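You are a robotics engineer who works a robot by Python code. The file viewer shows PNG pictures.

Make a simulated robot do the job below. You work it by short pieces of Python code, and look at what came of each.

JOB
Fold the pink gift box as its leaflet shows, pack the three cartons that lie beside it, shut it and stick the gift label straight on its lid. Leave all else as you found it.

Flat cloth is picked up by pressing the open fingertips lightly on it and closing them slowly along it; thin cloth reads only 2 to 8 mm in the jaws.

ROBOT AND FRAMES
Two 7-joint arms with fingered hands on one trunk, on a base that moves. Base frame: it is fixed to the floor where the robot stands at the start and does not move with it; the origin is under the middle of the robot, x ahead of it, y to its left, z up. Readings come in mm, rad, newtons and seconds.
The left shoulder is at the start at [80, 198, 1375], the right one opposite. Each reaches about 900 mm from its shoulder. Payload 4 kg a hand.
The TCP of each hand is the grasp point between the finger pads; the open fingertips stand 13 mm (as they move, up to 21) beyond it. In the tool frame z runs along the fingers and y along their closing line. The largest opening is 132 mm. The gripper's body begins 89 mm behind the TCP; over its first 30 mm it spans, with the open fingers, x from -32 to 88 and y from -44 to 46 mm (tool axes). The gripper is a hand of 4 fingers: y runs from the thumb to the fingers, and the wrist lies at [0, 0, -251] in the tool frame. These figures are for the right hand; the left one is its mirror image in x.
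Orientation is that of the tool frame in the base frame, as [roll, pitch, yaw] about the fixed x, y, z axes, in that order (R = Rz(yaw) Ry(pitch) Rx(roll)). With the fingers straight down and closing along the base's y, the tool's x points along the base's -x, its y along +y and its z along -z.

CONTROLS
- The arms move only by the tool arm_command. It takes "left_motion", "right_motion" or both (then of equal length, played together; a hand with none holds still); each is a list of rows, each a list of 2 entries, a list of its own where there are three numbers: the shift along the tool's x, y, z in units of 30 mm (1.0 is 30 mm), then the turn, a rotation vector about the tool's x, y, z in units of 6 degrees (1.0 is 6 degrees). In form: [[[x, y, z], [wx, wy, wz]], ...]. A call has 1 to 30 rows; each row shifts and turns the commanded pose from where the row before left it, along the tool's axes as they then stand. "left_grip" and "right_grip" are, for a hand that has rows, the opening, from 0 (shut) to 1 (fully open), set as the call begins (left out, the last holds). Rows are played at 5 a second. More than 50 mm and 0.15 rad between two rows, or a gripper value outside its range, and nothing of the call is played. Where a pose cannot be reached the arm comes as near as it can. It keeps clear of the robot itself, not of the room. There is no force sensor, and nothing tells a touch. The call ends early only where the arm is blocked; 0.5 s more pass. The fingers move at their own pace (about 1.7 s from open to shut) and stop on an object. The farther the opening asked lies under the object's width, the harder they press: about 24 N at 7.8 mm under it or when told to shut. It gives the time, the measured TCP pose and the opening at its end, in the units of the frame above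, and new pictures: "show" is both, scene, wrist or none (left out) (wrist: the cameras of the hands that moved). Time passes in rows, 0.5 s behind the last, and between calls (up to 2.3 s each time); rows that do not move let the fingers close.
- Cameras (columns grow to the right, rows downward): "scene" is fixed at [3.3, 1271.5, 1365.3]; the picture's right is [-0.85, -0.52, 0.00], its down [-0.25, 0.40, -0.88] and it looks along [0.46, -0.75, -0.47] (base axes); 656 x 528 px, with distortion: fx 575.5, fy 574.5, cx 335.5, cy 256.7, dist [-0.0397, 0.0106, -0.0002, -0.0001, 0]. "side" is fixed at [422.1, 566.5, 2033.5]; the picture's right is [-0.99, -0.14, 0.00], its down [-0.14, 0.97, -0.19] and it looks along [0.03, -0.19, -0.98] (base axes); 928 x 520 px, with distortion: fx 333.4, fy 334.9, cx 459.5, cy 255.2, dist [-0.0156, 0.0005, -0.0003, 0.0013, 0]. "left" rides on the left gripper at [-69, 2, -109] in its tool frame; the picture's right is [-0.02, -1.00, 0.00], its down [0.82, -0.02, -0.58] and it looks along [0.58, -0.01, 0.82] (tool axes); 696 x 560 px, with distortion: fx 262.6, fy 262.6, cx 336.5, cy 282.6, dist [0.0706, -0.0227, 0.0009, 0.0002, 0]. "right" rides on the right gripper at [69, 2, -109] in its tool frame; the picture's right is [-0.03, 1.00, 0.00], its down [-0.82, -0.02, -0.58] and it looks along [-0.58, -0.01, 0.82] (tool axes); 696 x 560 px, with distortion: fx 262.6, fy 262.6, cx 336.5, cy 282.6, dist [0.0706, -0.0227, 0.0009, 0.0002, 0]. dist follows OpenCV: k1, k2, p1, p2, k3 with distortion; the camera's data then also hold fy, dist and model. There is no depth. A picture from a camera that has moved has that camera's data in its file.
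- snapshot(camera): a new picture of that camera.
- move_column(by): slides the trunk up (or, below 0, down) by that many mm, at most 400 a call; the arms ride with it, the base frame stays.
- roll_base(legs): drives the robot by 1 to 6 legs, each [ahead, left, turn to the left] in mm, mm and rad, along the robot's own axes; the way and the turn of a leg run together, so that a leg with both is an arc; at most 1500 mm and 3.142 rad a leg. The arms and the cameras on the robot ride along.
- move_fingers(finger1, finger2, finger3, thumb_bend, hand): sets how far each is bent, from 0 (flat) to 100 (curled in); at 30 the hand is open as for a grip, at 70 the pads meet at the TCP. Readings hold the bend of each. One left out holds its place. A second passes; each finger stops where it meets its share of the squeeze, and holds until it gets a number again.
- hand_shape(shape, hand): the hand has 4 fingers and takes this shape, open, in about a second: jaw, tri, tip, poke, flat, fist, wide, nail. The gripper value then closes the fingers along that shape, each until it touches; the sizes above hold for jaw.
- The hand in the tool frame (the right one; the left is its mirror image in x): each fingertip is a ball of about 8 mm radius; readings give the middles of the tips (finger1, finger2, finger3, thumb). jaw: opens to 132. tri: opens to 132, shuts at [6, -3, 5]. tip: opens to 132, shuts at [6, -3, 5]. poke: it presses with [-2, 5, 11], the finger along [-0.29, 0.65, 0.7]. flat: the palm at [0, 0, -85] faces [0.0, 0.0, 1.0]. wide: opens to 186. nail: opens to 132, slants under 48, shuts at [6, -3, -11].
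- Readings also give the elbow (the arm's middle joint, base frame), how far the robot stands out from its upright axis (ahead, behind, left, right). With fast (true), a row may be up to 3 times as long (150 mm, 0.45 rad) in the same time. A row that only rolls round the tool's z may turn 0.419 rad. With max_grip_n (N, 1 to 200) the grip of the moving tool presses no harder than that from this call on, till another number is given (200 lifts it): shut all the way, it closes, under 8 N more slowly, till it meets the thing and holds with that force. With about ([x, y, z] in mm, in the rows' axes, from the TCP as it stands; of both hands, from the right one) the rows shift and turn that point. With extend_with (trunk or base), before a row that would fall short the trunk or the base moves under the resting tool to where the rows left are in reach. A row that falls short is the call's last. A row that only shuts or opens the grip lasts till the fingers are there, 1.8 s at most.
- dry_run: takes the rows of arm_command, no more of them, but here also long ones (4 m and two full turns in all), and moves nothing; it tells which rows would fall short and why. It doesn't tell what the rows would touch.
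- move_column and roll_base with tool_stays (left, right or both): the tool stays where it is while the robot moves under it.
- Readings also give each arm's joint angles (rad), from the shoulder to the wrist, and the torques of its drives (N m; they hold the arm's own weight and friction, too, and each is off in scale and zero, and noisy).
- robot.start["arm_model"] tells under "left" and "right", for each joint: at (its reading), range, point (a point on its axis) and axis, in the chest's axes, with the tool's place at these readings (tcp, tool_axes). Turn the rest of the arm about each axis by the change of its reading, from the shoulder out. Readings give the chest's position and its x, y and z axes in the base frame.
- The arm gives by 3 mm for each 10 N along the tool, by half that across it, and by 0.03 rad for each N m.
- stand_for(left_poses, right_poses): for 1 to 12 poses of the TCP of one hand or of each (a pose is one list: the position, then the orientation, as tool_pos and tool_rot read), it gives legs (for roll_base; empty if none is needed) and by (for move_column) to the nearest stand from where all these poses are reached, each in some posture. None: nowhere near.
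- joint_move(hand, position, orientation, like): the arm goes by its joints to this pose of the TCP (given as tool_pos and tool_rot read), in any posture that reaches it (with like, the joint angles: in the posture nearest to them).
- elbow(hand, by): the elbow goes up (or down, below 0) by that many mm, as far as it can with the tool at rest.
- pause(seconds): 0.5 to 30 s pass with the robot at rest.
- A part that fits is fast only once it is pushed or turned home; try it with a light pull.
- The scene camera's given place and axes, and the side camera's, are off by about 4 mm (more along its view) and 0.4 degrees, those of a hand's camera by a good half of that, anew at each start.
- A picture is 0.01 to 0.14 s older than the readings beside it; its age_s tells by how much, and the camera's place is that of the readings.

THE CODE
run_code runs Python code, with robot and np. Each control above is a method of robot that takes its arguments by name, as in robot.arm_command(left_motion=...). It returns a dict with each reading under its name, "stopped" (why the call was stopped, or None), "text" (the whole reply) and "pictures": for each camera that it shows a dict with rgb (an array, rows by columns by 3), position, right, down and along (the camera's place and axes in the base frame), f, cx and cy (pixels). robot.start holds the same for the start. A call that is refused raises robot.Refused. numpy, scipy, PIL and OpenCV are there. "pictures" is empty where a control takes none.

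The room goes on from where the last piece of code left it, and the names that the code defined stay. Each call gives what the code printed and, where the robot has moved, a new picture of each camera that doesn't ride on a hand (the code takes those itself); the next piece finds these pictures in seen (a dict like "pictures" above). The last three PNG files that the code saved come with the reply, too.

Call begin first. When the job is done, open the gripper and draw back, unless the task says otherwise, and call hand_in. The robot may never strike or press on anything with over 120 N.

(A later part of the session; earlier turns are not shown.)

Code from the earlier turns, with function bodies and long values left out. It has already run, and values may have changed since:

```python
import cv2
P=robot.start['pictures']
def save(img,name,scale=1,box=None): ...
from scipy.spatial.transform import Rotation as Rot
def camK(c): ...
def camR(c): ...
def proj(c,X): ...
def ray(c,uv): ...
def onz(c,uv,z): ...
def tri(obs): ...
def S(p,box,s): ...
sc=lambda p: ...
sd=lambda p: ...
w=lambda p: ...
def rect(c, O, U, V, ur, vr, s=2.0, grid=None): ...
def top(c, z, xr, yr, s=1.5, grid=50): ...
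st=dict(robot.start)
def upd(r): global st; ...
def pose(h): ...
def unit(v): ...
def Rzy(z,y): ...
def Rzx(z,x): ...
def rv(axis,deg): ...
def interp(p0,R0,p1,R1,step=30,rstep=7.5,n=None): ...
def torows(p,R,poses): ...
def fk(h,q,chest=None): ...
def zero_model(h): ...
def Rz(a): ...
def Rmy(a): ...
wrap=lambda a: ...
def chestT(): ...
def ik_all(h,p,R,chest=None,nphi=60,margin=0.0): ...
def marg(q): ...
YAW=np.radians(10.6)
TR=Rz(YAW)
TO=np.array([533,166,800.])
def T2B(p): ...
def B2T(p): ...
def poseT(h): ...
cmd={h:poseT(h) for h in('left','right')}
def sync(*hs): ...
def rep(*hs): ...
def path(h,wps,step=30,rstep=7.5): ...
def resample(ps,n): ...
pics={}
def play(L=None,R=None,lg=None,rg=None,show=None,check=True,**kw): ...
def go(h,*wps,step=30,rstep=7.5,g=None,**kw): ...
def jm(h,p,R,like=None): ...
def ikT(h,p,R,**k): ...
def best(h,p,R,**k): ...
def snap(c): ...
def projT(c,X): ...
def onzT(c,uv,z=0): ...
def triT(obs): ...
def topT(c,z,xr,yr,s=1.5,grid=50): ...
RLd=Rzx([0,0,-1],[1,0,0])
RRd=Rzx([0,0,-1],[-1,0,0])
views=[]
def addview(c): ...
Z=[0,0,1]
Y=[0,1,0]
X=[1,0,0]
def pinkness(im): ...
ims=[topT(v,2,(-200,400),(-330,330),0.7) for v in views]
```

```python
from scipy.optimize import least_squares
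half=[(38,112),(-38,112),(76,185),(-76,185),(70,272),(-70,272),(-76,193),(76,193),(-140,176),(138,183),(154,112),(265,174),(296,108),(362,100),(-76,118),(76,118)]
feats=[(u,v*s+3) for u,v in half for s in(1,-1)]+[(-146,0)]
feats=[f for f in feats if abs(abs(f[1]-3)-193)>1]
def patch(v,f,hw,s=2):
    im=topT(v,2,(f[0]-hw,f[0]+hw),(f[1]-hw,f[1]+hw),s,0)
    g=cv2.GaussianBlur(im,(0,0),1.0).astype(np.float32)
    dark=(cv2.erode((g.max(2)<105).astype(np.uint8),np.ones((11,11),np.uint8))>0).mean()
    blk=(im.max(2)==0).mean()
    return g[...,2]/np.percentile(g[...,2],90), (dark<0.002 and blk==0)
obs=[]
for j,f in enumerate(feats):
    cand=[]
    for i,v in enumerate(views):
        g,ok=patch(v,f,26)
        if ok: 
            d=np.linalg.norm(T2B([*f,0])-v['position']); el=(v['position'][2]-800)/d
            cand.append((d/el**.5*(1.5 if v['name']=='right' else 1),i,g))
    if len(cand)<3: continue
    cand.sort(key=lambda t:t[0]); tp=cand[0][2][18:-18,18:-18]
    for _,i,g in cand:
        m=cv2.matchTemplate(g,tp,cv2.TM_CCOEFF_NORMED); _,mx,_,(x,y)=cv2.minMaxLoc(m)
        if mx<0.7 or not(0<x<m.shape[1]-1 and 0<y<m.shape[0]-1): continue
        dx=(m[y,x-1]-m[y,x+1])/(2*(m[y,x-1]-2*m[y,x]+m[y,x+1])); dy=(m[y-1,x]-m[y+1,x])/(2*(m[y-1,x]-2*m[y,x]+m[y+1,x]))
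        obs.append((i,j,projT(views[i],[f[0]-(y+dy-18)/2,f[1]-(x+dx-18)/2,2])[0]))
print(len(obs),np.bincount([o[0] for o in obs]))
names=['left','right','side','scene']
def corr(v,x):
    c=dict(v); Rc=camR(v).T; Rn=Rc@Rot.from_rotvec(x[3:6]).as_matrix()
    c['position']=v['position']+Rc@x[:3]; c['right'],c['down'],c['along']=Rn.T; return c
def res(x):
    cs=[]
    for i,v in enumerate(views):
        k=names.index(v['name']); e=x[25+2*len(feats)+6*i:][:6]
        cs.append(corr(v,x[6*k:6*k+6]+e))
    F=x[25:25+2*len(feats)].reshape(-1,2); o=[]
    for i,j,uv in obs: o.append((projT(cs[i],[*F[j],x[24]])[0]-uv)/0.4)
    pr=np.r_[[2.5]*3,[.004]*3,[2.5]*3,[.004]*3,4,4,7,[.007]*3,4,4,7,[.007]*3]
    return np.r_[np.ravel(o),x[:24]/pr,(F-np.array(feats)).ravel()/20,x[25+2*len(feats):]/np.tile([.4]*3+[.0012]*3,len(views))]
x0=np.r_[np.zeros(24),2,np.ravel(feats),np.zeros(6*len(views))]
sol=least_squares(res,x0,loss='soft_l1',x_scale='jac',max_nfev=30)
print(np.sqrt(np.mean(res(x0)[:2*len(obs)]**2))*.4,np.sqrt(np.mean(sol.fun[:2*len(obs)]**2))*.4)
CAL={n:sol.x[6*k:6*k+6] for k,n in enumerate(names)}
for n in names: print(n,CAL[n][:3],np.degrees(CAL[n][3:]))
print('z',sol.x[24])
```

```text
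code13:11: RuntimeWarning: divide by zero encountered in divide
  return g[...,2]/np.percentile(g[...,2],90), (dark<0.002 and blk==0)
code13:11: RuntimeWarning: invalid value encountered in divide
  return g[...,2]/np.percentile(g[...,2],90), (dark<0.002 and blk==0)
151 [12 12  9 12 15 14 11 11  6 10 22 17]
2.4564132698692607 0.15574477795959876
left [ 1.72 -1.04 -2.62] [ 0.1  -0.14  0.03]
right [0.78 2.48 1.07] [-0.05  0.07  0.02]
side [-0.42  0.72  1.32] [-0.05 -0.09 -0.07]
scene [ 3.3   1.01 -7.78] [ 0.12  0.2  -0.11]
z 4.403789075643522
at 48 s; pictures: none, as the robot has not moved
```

```python
def cal(c,name):
    if c.get('_cal'): return c
    c=corr(c,CAL[name]); c['_cal']=True; c['name']=name; return c
def snap(c):
    r=robot.snapshot(camera=c); pics[c]=cal(r['pictures'][c],c); return pics[c]
def G(c): return cal(pics[c],c)
cv_=[corr(v,CAL[v['name']]+sol.x[25+2*len(feats)+6*i:][:6]) for i,v in enumerate(views)]
def mosaic(vs,z,xr,yr,s):
    acc=0;W=0
    for v in vs:
        im=topT(v,z,xr,yr,s,0).astype(np.float32)
        bad=cv2.dilate(cv2.erode((im.max(2)<110).astype(np.uint8),np.ones((int(7*s),)*2,np.uint8)),np.ones((int(30*s),)*2,np.uint8))
        bad=np.maximum(bad,cv2.dilate((im.max(2)==0).astype(np.uint8),np.ones((9,9),np.uint8)))
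        uu,vv=np.meshgrid(yr[1]-np.arange(im.shape[1])/s,xr[1]-np.arange(im.shape[0])/s); c=B2T(v['position'])
        d2=(vv-c[0])**2+(uu-c[1])**2+c[2]**2
        w_=(1-bad)*(1e5/d2)**3*(0.3 if v['name']=='right' else 1)+1e-9
        acc=acc+im*w_[...,None];W=W+w_
    return (acc/W[...,None]).astype(np.uint8)
def gridon(im,xr,yr,s,grid=50):
    im=im.copy()
    for x in np.arange(np.ceil(xr[0]/grid)*grid,xr[1],grid):
        r=int(round((xr[1]-x)*s)); cv2.putText(im,str(int(x)),(2,r),0,0.4,(0,0,255),1)
        for y in np.arange(np.ceil(yr[0]/grid)*grid,yr[1],grid): cv2.drawMarker(im,(int(round((yr[1]-y)*s)),r),(0,0,255),cv2.MARKER_CROSS,5,1)
    for y in np.arange(np.ceil(yr[0]/grid)*grid,yr[1],grid): cv2.putText(im,str(int(y)),(int((yr[1]-y)*s),12),0,0.4,(0,0,255),1)
    return im
m=mosaic(cv_[:11],4.4,(-210,390),(-300,300),2)
save(gridon(m,(-210,390),(-300,300),2),'a.png')
```

```text
at 48 s; pictures: a.png
```

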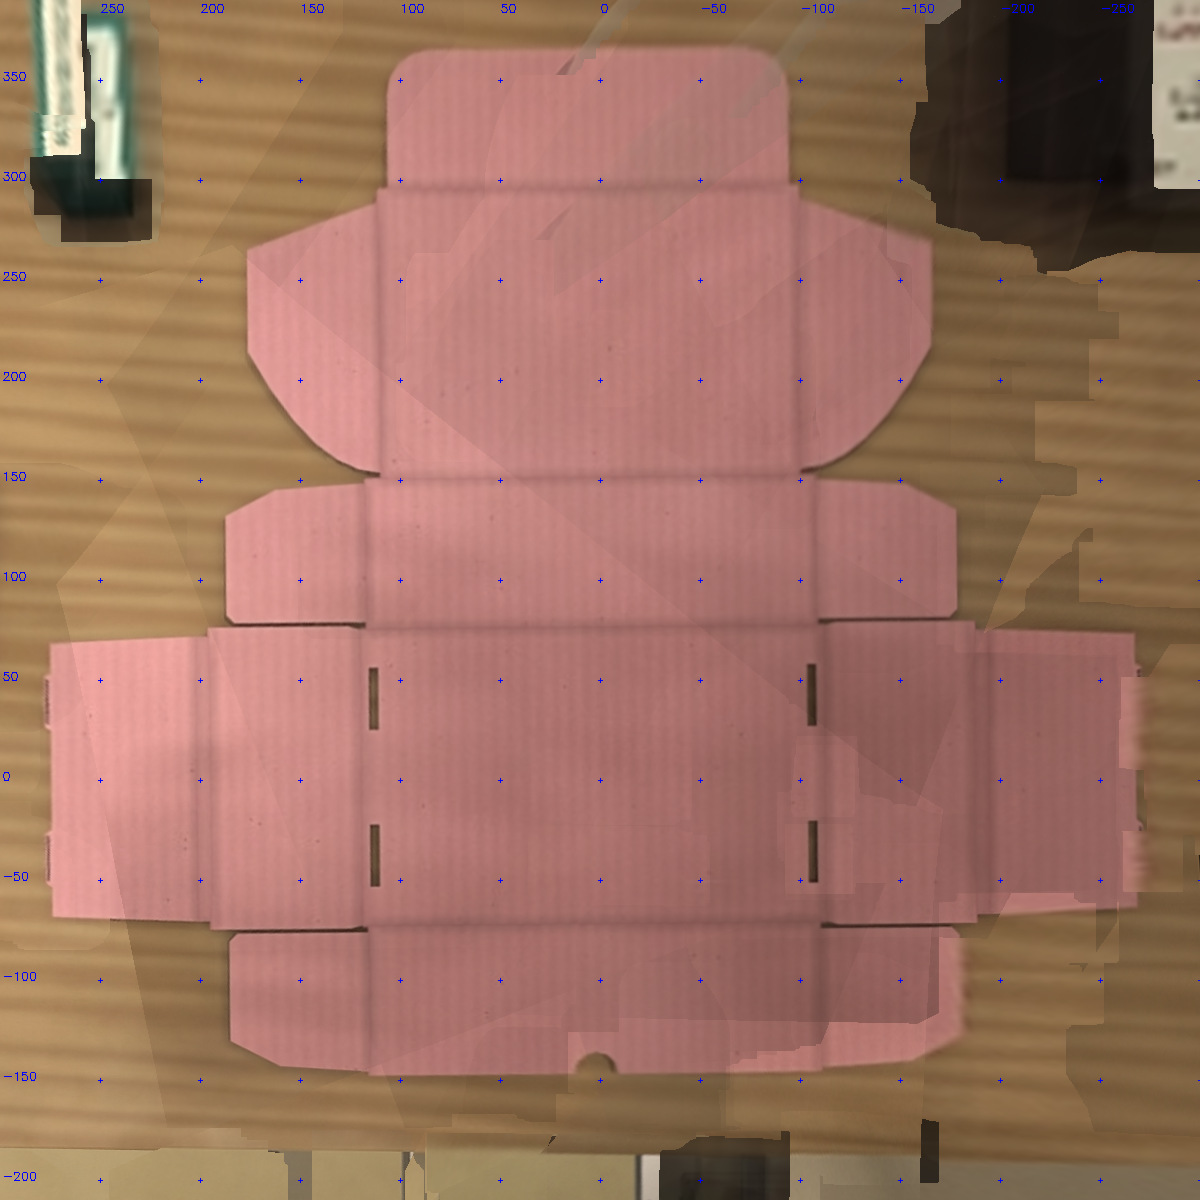

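```python
def reframe(du,dv,dz,dyaw):
    global TO,TR,YAW
    old={h:(T2B(cmd[h][0]),TR@cmd[h][1]) for h in cmd}
    TO=T2B([du,dv,dz]); YAW+=np.radians(dyaw); TR=Rz(YAW)
    for h in cmd: cmd[h]=(B2T(old[h][0]),TR.T@old[h][1])
reframe(2.75,3.25,2.5,0.52); print(TO,np.degrees(YAW))
go('right',([0,-60,150],rv(Z,70)@RRd),([-100,-150,170],RRd))
sS,sC=cv_[10],cv_[11]
# leaflet corners
a=lambda p:S(p,(0,150),3.5)
print('leaf TR',triT([(sC,a((729,55))),(sS,(386,334))]))
print('leaf BR',triT([(sC,a((1049,598))),(sS,(443.5,329))]))
print('leaf BL',triT([(sC,a((518,1286))),(sS,(449,458))]))
print('leaf TL',onzT(sS,(388,498),230))
print('label corners',triT([(sC,sc((432,101))),(sS,sd((251,126)))]),triT([(sC,sc((388,136))),(sS,sd((252,201)))]),triT([(sC,sc((246,115))),(sS,sd((130,204)))]),triT([(sC,sc((291,85))),(sS,sd((132,129)))]))
print(st['robot x, y, heading'],B2T([*st['robot x, y, heading'][:2],0]))
save(topT(sS,0,(-250,480),(-450,1250),0.9,100),'a.png')
```

```text
[535.11 169.7  802.5 ] 11.12
leaf TR (array([177.43, 441.49, 264.9 ]), array([0.3, 0.3]))
leaf BR (array([ 26.8 , 442.58,   5.16]), array([0.3, 0.3]))
leaf BL (array([ 27.58, 865.17,  10.01]), array([0.6, 0.6]))
leaf TL [186.8  874.82 230.  ]
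label corners (array([ 261.97, -305.12,   75.75]), array([0.4, 0.4])) (array([ 263.43, -228.97,   72.44]), array([2., 2.])) (array([ 375.88, -232.82,   73.9 ]), array([0.8, 0.8])) (array([ 375.5 , -310.09,   74.08]), array([0.4, 0.4]))
[2.2, 69.6, 0.181] [-542.21    4.56 -802.5 ]
at 53 s; pictures: scene, side, a.png
```

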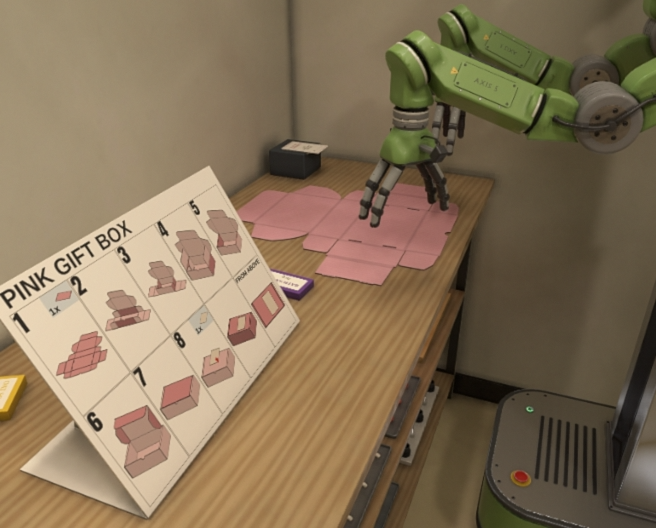

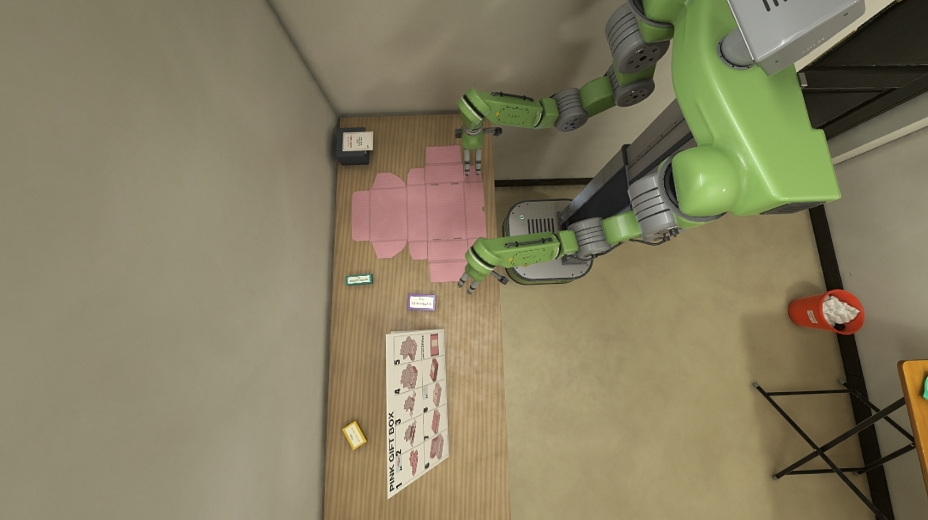

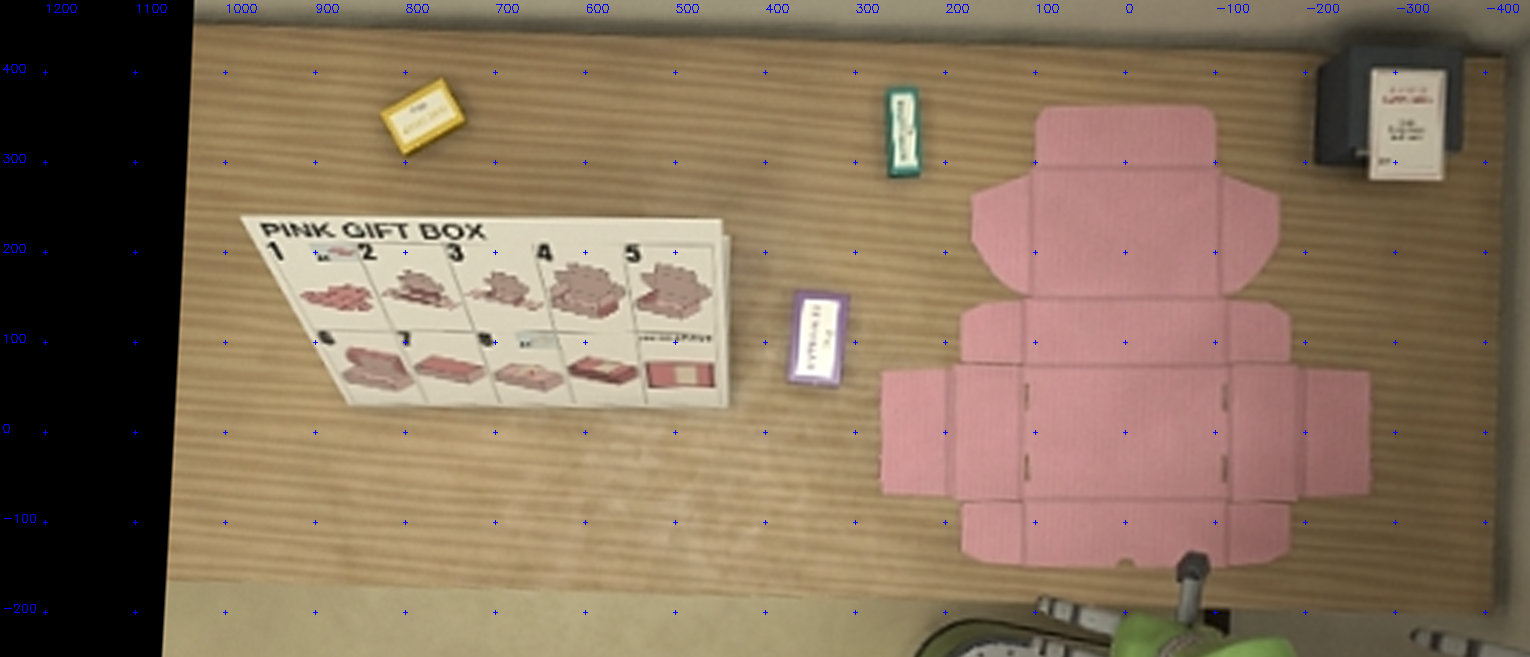

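```python
Rv=rv(Z,15)@rv(Y,-55)@RLd
print(best('left',[-30,540,170],Rv))
go('left',([-100,400,180],rv(Y,-20)@RLd),([-30,540,170],Rv)); upd(robot.pause(seconds=0.5)); c=snap('left'); rep('left')
save(c['rgb'],'a.png',1.5)
def leaf(c,s=3.6,ur=(0,430),vr=(-310,0)):
    O=T2B([27.6,865,5]); U=TR@unit([-0.8,-422.6,0]); V=-TR@unit([150.6,0,259.7]); return rect(c,O,U,V,ur,vr,s)
save(leaf(c),'b.png'); leafviews=[c]
```

```text
[ 0.9  -0.17  0.53  1.47  0.93 -1.24 -1.94]
left p [-31.1 541.5 170.4] err [-1.1  1.5  0.4] [0.3 0.2 0. ] q [ 0.9  -0.29  0.76  1.32  0.92 -1.2  -1.98] w 131.9 [30.0, 30.0, 30.0, 30.0]
at 56 s; pictures: scene, side, a.png, b.png
```

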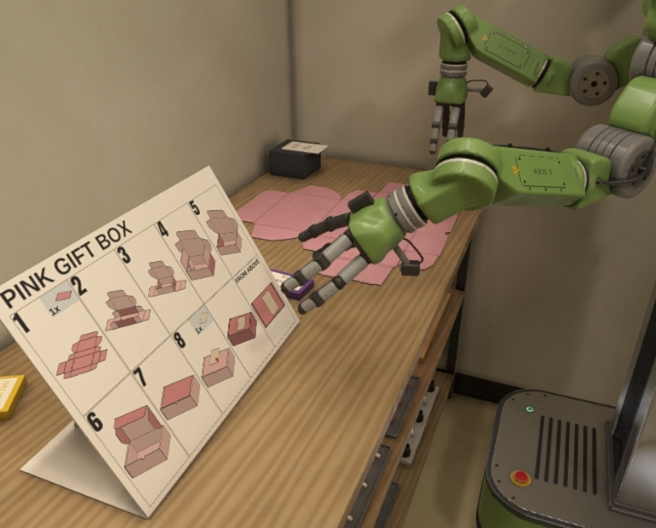

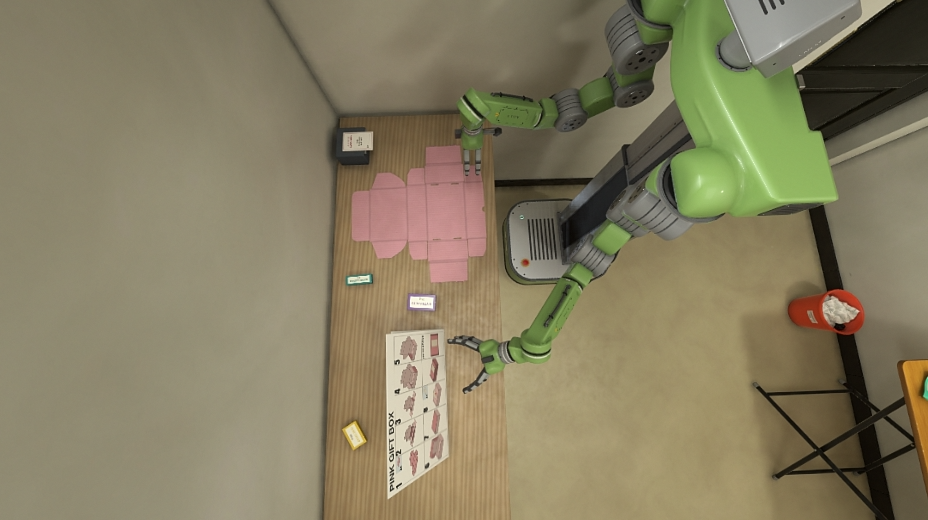

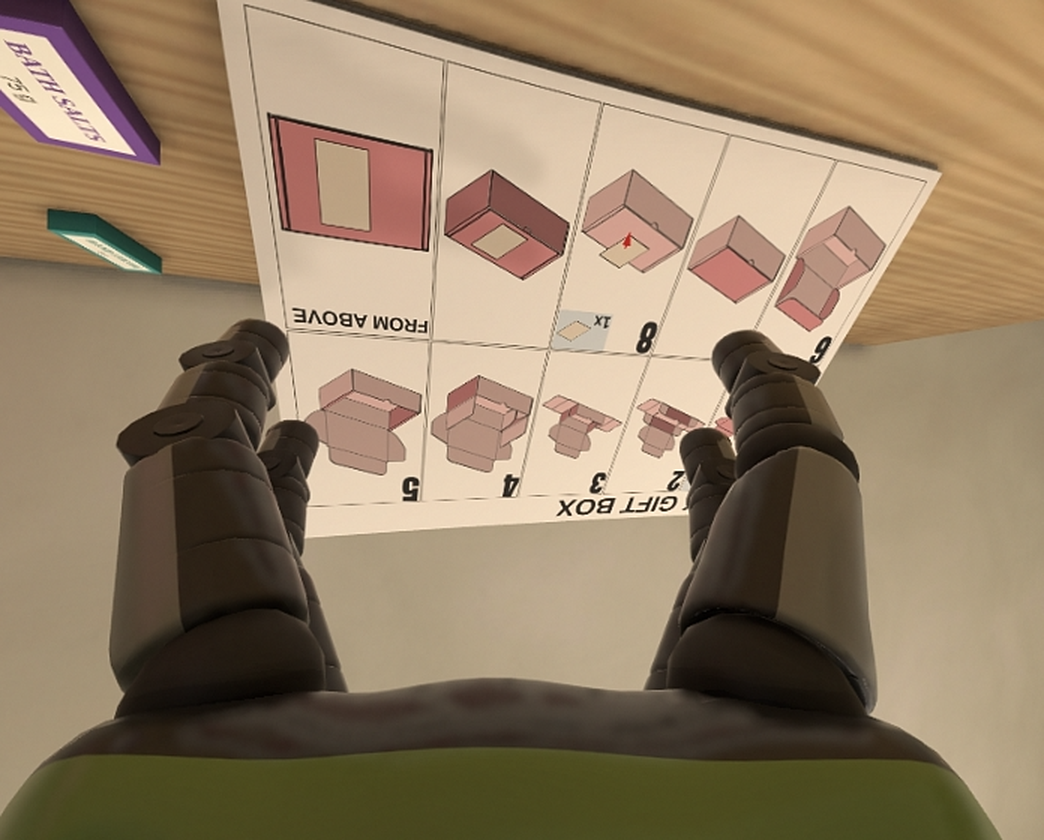

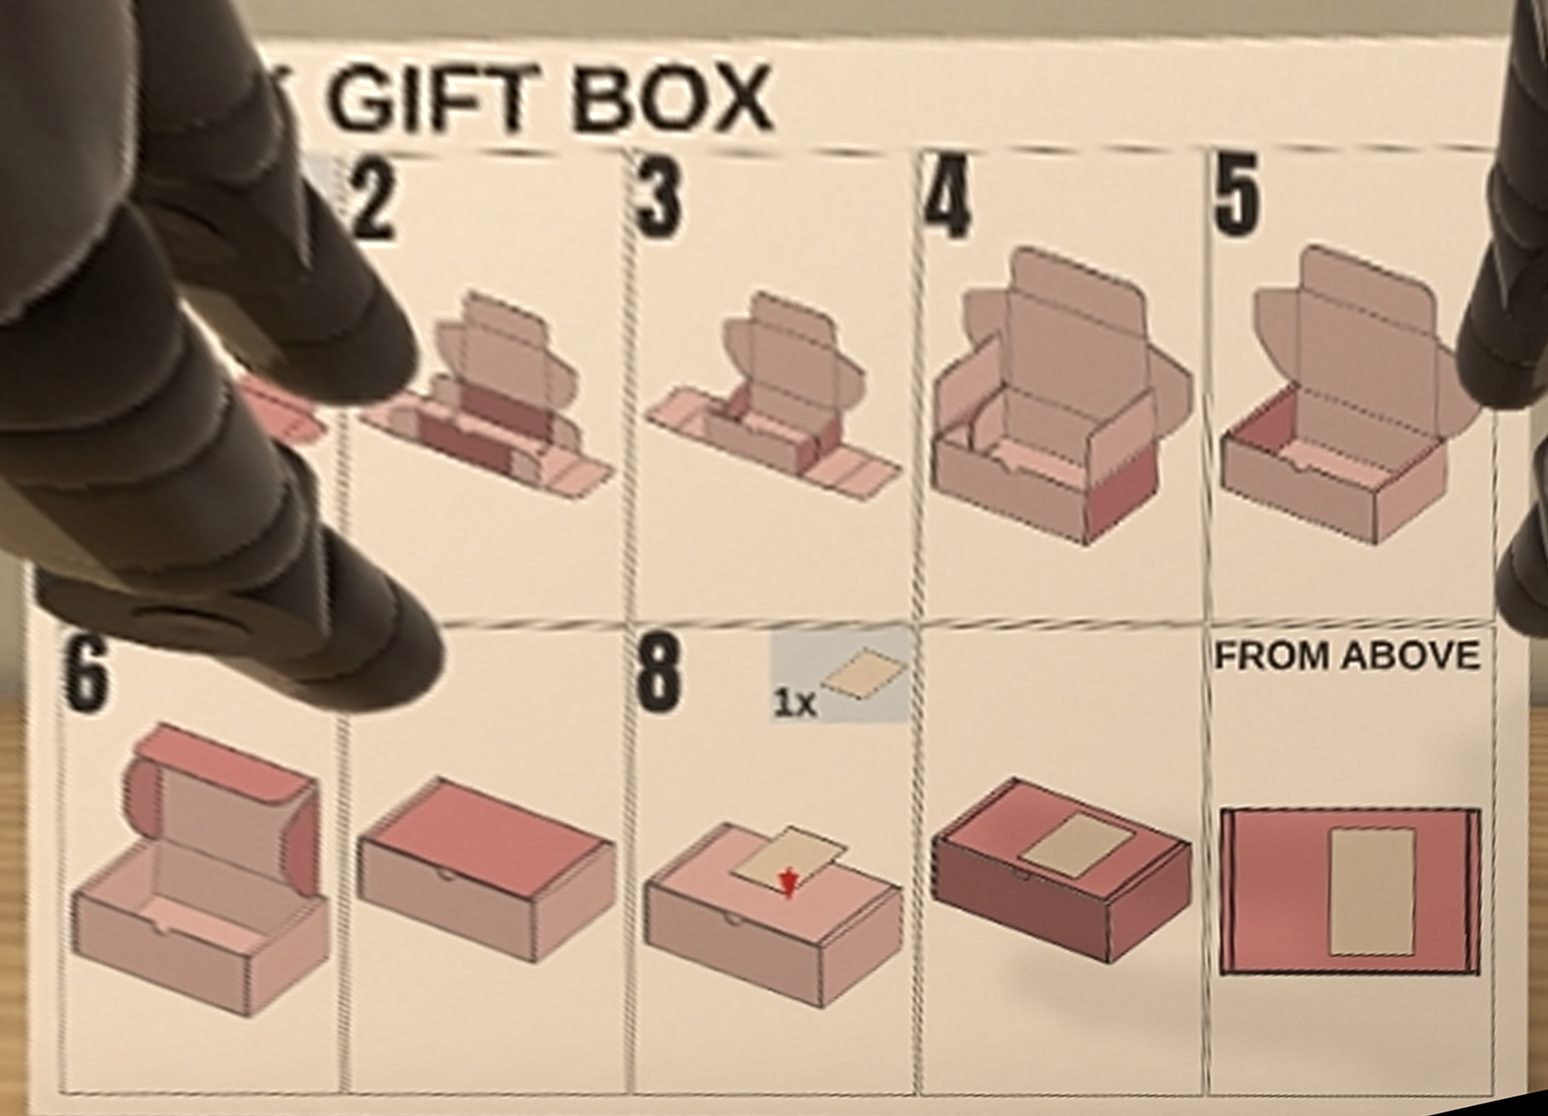

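```python
Rs=Rzx([0,0,-1],unit([-0.27,0.96,0]))
go('left',([-120,560,200],rv(Z,30)@rv(Y,-20)@RLd),([-160,620,280],Rs)); rep('left')
tiles=[]
def handtile(txt):
    c=snap('scene'); p,R=pose('left')
    im=rect(c,p,R[:,1],R[:,2],(-120,120),(-170,40),1.6).copy()
    for t in st['left_fingertips']: cv2.circle(im,(int((t[1]+120)*1.6),int((t[2]+170)*1.6)),2,(255,0,0),-1)
    cv2.putText(im,txt,(3,14),0,0.5,(255,255,0),1); return im
for sh in ['jaw','flat','poke','fist','wide','nail','tip','tri']:
    r=upd(robot.hand_shape(shape=sh,hand='left')); upd(robot.pause(seconds=0.8)); print(sh,st['left_fingertips'],st.get('left_bend'),st['left_width']); tiles.append(handtile(sh))
for sh,g in [('nail',0.3),('nail',0.0),('tip',0),('jaw',0)]:
    upd(robot.hand_shape(shape=sh,hand='left')); play(L=[cmd['left']]*8,lg=g); print(sh,g,st['left_fingertips'],st.get('left_bend'),st['left_width']); tiles.append(handtile(sh+str(g)))
save(np.vstack([np.hstack(tiles[i:i+4]) for i in(0,4,8)]),'a.png')
```

```text
left p [-160.7  620.6  281.2] err [-0.7  0.6  1.2] [0.  0.2 0.1] q [ 0.96  0.3   1.37  0.23  0.94 -2.44  0.27] w 131.9 [30.0, 30.0, 30.0, 30.0]
jaw [[-18.6, 73.9, 4.7], [18.1, 74.2, 5.0], [18.6, -74.1, 5.2], [-17.9, -73.8, 5.3]] [30.0, 30.0, 30.0, 30.0] 131.9
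flat [[-18.1, 35.5, 16.2], [18.6, 8.7, 13.9], [18.0, -8.7, 14.0], [-17.6, 25.0, 1.0]] [50.0, 64.0, 64.0, 73.0] 0.0
poke [[-18.4, 11.7, -32.3], [17.8, 10.3, -33.6], [17.8, -11.2, -33.1], [0.1, 0.4, 5.6]] [81.0, 81.0, 81.0, 31.0] 0.0
fist [[-17.7, -24.3, -10.2], [17.6, 5.2, -33.3], [17.5, -3.2, -46.3], [-9.2, 10.2, -7.5]] [85.0, 86.0, 94.0, 84.0] 0.0
wide [[-17.6, 101.2, -12.9], [17.8, 100.4, -11.9], [17.5, -102.8, -12.9], [-17.6, -101.3, -13.7]] [2.0, 3.0, 2.0, 0.0] 184.8
nail [[-17.7, 73.6, 5.6], [18.0, 73.7, 5.0], [17.7, -73.9, 4.5], [-18.2, -73.8, 5.0]] [30.0, 30.0, 30.0, 30.0] 131.7
tip [[-17.7, 73.6, 5.6], [18.0, 73.7, 5.0], [17.7, -73.9, 4.5], [-18.2, -73.8, 5.0]] [30.0, 30.0, 30.0, 30.0] 131.7
tri [[-17.7, 73.6, 5.6], [18.0, 73.7, 5.0], [17.7, -73.9, 4.5], [-18.2, -73.8, 5.0]] [30.0, 30.0, 30.0, 30.0] 131.7
nail 0.3 [[-18.8, 26.4, -10.4], [17.8, 27.2, -11.4], [17.6, -27.6, -10.8], [-18.1, -28.7, -10.9]] [62.0, 63.0, 62.0, 47.0] 39.1
nail 0.0 [[-17.3, 3.3, -11.9], [17.1, 5.6, -11.1], [18.3, -3.8, -11.5], [-19.0, -5.9, -12.3]] [77.0, 76.0, 76.0, 87.0] 0.1
tip 0 [[-18.3, 3.8, 5.8], [18.8, 5.0, 5.5], [18.5, -5.9, 5.3], [-19.5, -4.6, 4.6]] [71.0, 71.0, 71.0, 71.0] 0.0
jaw 0 [[-18.1, 4.1, 5.8], [17.6, 5.3, 4.9], [18.1, -3.4, 4.9], [-18.6, -5.2, 3.5]] [72.0, 71.0, 72.0, 70.0] 0.1
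at 102 s; pictures: scene, side, a.png
```

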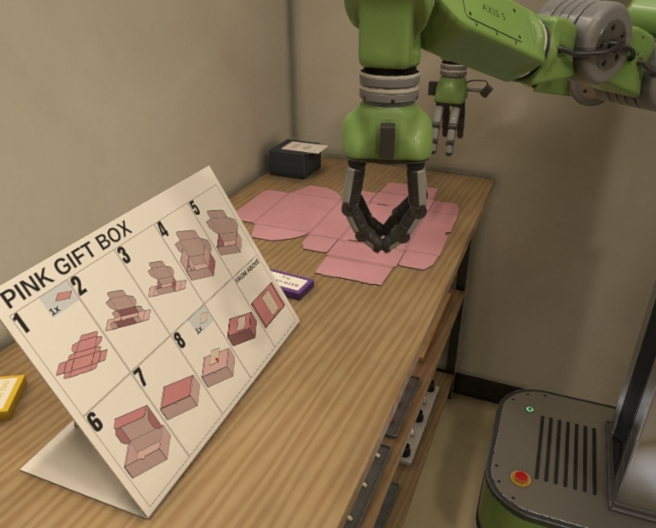

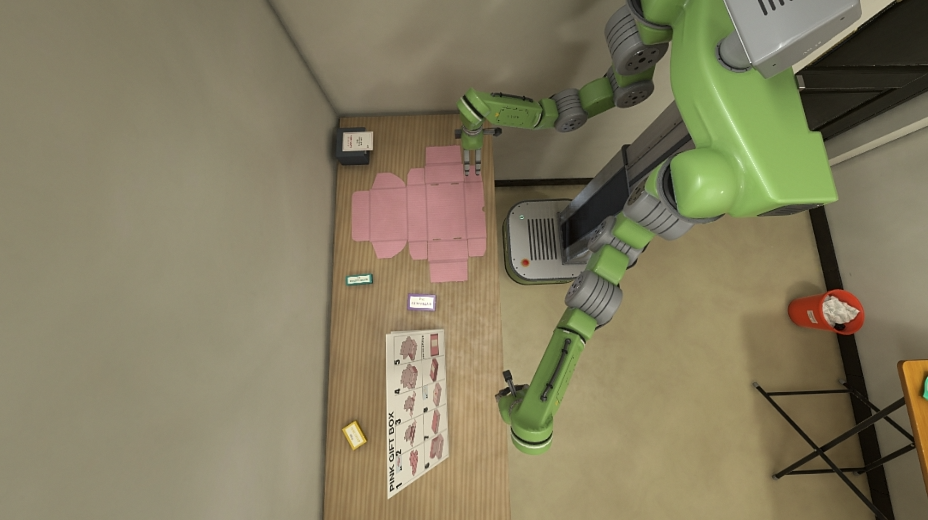

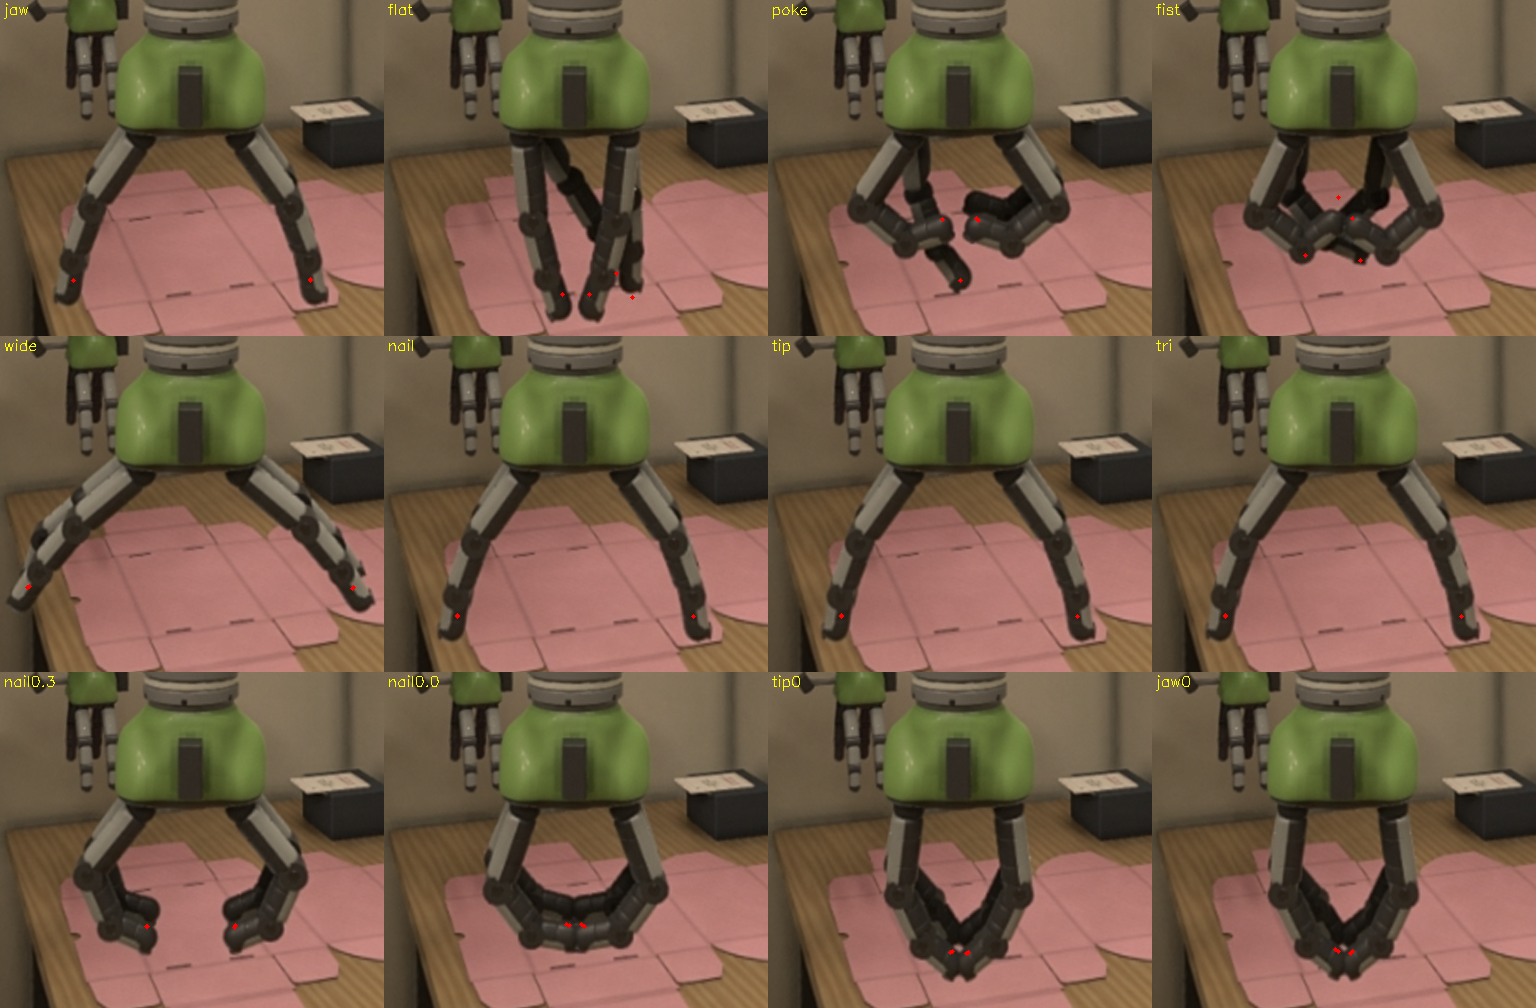

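```python
upd(robot.hand_shape(shape='jaw',hand='left'))
tiles=[]
for b in [0,15,40,50,60,70,80,90,100]:
    r=upd(robot.move_fingers(finger1=b,finger2=b,finger3=10,thumb_bend=10,hand='left')); upd(robot.pause(seconds=0.5)); print(b,st['left_fingertips'],st.get('left_bend'),st['left_shape']); tiles.append(handtile(str(b)))
for b in [50,80,100]:
    r=upd(robot.move_fingers(finger1=10,finger2=10,finger3=b,thumb_bend=b,hand='left')); upd(robot.pause(seconds=0.8)); print(b,st['left_fingertips'],st.get('left_bend')); tiles.append(handtile('t'+str(b)))
save(np.vstack([np.hstack(tiles[i:i+4]) for i in(0,4,8)]),'a.png')
```

```text
0 [[-17.9, 103.6, -13.2], [19.4, 103.5, -12.7], [17.9, -93.8, -6.0], [-18.9, -94.6, -7.0]] [0.0, 0.0, 10.0, 9.0] fingers
15 [[-17.0, 89.4, -3.5], [17.7, 89.6, -3.2], [17.9, -93.8, -6.0], [-18.9, -94.6, -7.0]] [15.0, 15.0, 10.0, 9.0] fingers
40 [[-18.4, 58.8, 5.2], [17.7, 60.0, 4.8], [17.9, -93.8, -6.0], [-18.8, -94.2, -5.7]] [39.0, 38.0, 10.0, 11.0] fingers
50 [[-18.0, 40.9, 5.2], [17.7, 41.4, 4.3], [17.9, -93.8, -6.0], [-18.8, -94.2, -5.7]] [50.0, 50.0, 10.0, 24.0] fingers
60 [[-17.3, 25.7, 4.9], [18.1, 25.0, 6.1], [17.9, -93.8, -6.0], [-18.7, -97.1, -8.1]] [60.0, 60.0, 10.0, 19.0] fingers
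70 [[-18.5, 8.6, 4.6], [18.1, 7.7, 5.2], [17.9, -93.8, -6.0], [-19.0, -98.8, -8.5]] [70.0, 70.0, 10.0, 25.0] fingers
80 [[-18.0, -8.2, -9.2], [18.0, -7.7, -7.8], [17.9, -93.8, -6.0], [-18.6, -95.4, -7.1]] [80.0, 80.0, 10.0, 21.0] fingers
90 [[-17.6, -17.4, -25.6], [17.7, -18.6, -25.7], [17.9, -93.8, -6.0], [-19.0, -93.9, -5.8]] [90.0, 90.0, 10.0, 15.0] fingers
100 [[-18.1, -22.2, -43.5], [17.9, -21.4, -43.9], [17.9, -93.8, -6.0], [-19.0, -93.9, -5.8]] [100.0, 100.0, 10.0, 12.0] fingers
50 [[-18.5, 29.7, 0.2], [17.8, 30.2, 0.3], [17.2, -42.6, 6.2], [-19.3, -53.2, 7.9]] [58.0, 58.0, 48.0, 46.0]
80 [[-18.2, 81.0, -0.4], [17.8, 78.7, 0.4], [17.8, 7.9, -8.2], [-18.4, 9.6, -5.7]] [24.0, 26.0, 80.0, 82.0]
100 [[-18.3, 93.6, -4.8], [19.2, 94.0, -6.3], [17.5, 21.6, -42.8], [-18.0, 25.3, -43.5]] [10.0, 10.0, 99.0, 100.0]
at 124 s; pictures: scene, side, a.png
```

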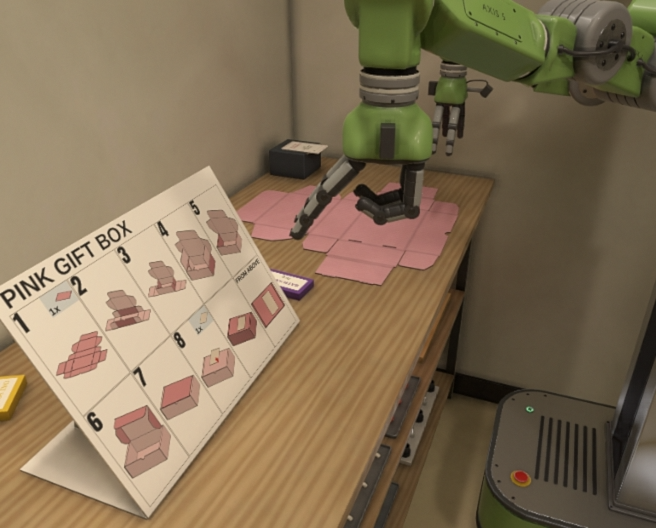

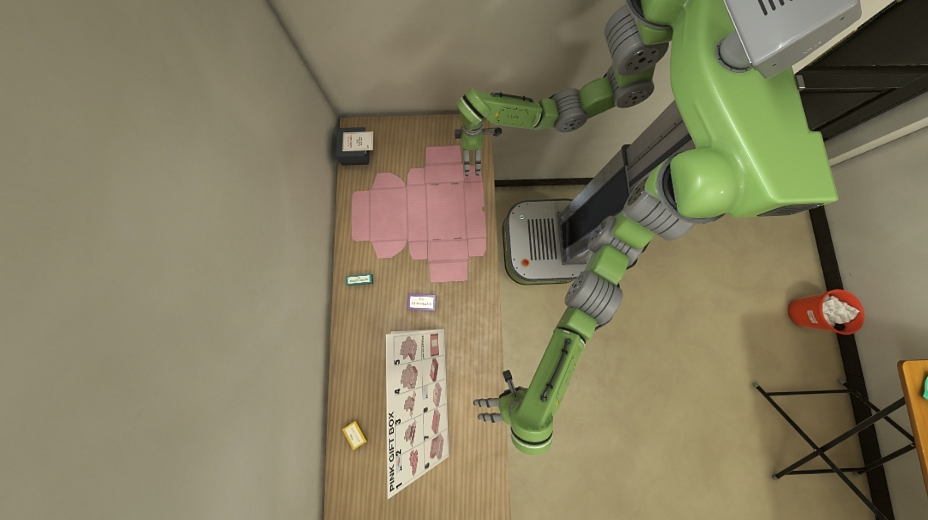

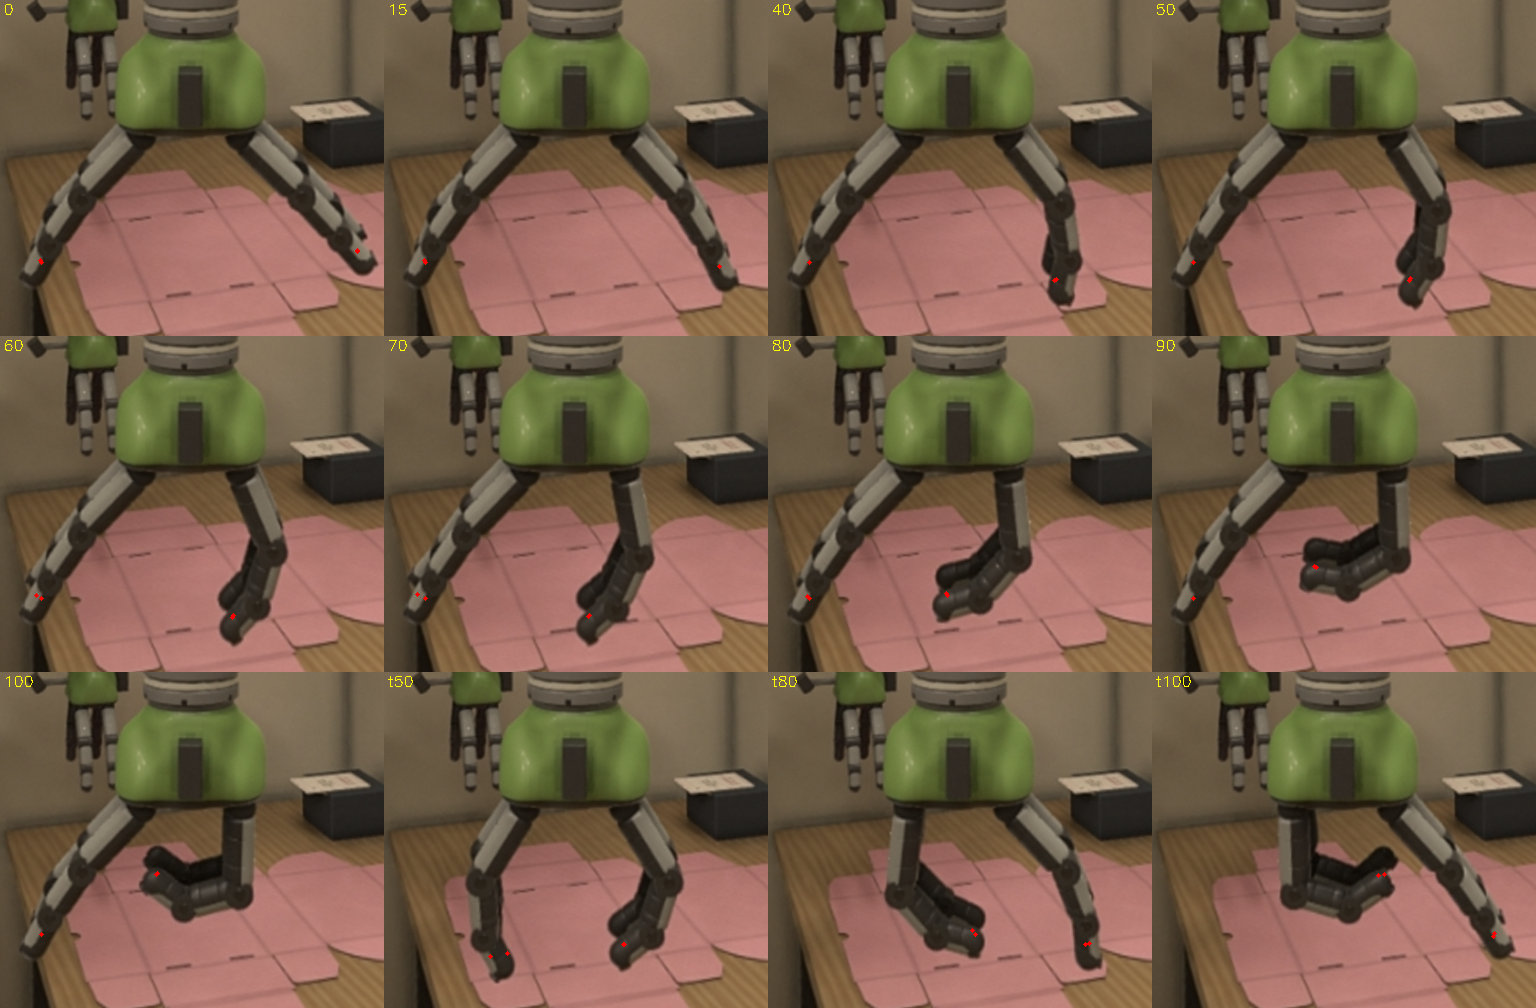

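```python
upd(robot.hand_shape(shape='jaw',hand='left')); play(L=[cmd['left']]*3,lg=0.0)
Rr=rv(Z,90)@RRd
upd(robot.hand_shape(shape='nail',hand='right'))
go('right',([-60,-100,190],Rr),g=0.3); rep('right'); print(st['right_fingertips'])
Rl=Rzx([0,-1,-0.25],[0,0,-1])
print(best('left',[-60,-70,95],Rl),best('left',[-60,100,150],Rl))
go('left',([-120,350,200],rv(Z,90)@RLd),([-100,200,170],rv(Z,170)@RLd)); rep('left')
```

```text
right p [-60.  -98.8 189.6] err [ 0.   1.2 -0.4] [-0.2  0.2 -0.1] q [-0.24 -0.3   1.38  0.82  2.19  2.46 -0.73] w 37.6 [62.0, 62.0, 62.0, 46.0]
[[18.0, 26.9, -10.8], [-17.7, 27.1, -10.8], [-18.4, -26.7, -11.9], [17.9, -27.9, -11.1]]
[-0.06  0.08  0.39  0.8   1.88 -1.72  0.25] [ 0.35 -0.01  0.7   0.68  2.11 -2.33  0.58]
left p [-100.7  201.2  169.1] err [-0.7  1.2 -0.9] [ 0.1  0.3 -0.3] q [ 0.01 -0.65  1.68  0.87  0.93 -2.43  2.33] w 0.0 [71.0, 71.0, 71.0, 71.0]
at 140 s; pictures: scene, side
```

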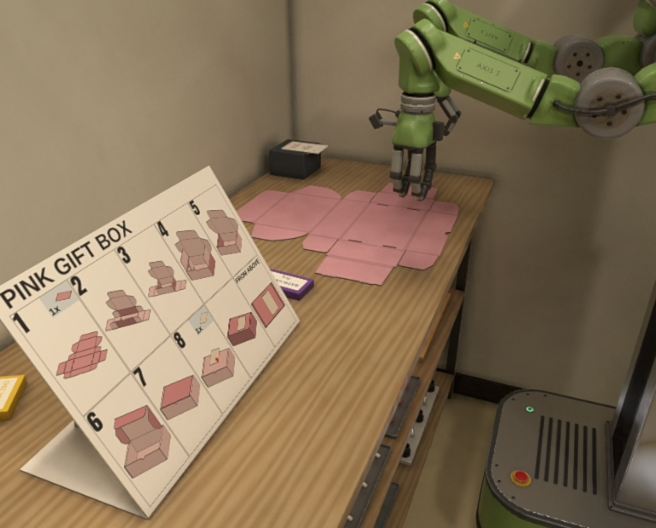

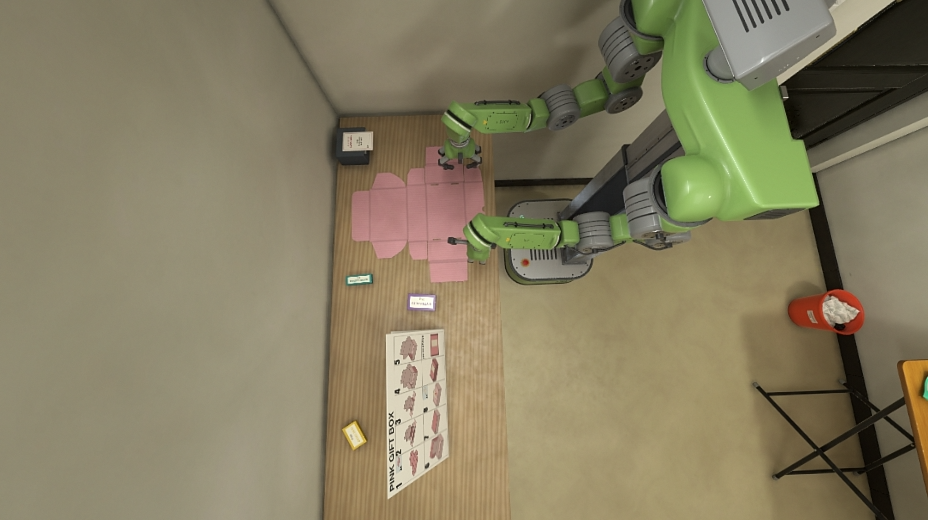

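```python
Rl=Rzx([0,-1,-0.12],[0,0,-1])
q=best('left',[-60,50,130],Rl); print(q)
Q=ikT('left',[-60,50,130],Rl); print(Q[::6])
jm('left',[-60,50,130],Rl,like=q); rep('left')
go('left',([-50,-50,125],Rl),([-45,-95,112],Rl),step=20); upd(robot.pause(seconds=0.5)); c=snap('left'); rep()
save(c['rgb'],'a.png',1.5)
def sideview(c,h,x,s=8,yr=(-70,70),zr=(-60,25)):
    p,R=pose(h); im=rect(c,p+x*R[:,0],R[:,1],R[:,2],yr,zr,s).copy()
    for y in range(yr[0],yr[1],10):
        cv2.putText(im,str(y),(int((y-yr[0])*s),12),0,0.4,(255,255,0),1)
        for z in range(zr[0],zr[1],10): cv2.drawMarker(im,(int((y-yr[0])*s),int((z-zr[0])*s)),(255,255,0),cv2.MARKER_CROSS,5,1)
    for z in range(zr[0],zr[1],10): cv2.putText(im,str(z),(2,int((z-zr[0])*s)),0,0.4,(255,255,0),1)
    for t in st[h+'_fingertips']:
        if abs(t[0]-x)<8: cv2.circle(im,(int((t[1]-yr[0])*s),int((t[2]-zr[0])*s)),3,(255,0,0),-1)
    return im
save(sideview(c,'right',-18),'b.png')
```

```text
[ 0.25  0.02  0.52  0.83  2.2  -2.23  0.56]
[[ 0.25 -0.06  1.09  0.09 -2.53  2.15  1.91]
 [ 0.25 -0.07  0.83  0.51 -2.53  2.2   2.03]
 [ 0.25  0.11  0.28  1.03 -2.53  2.24  2.16]]
left p [-60.8  50.4 131.1] err [-0.8  0.4  1.1] [0.  0.  0.1] q [ 0.25 -0.07  0.81  0.53  2.16 -2.2   0.45] w 0.0 [71.0, 71.0, 71.0, 71.0]
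left p [-45.  -94.5 111.7] err [ 0.   0.5 -0.3] [0.2 0.1 0.1] q [-0.1   0.04  0.67  0.51  2.02 -1.71  0.18] w 0.0 [71.0, 71.0, 71.0, 71.0]
right p [ -60.3 -100.   190.4] err [-0.3 -0.   0.4] [-0.1  0.2 -0.2] q [-0.24 -0.32  1.53  0.71  2.16  2.5  -0.75] w 37.6 [62.0, 62.0, 62.0, 46.0]
at 145 s; pictures: scene, side, a.png, b.png
```

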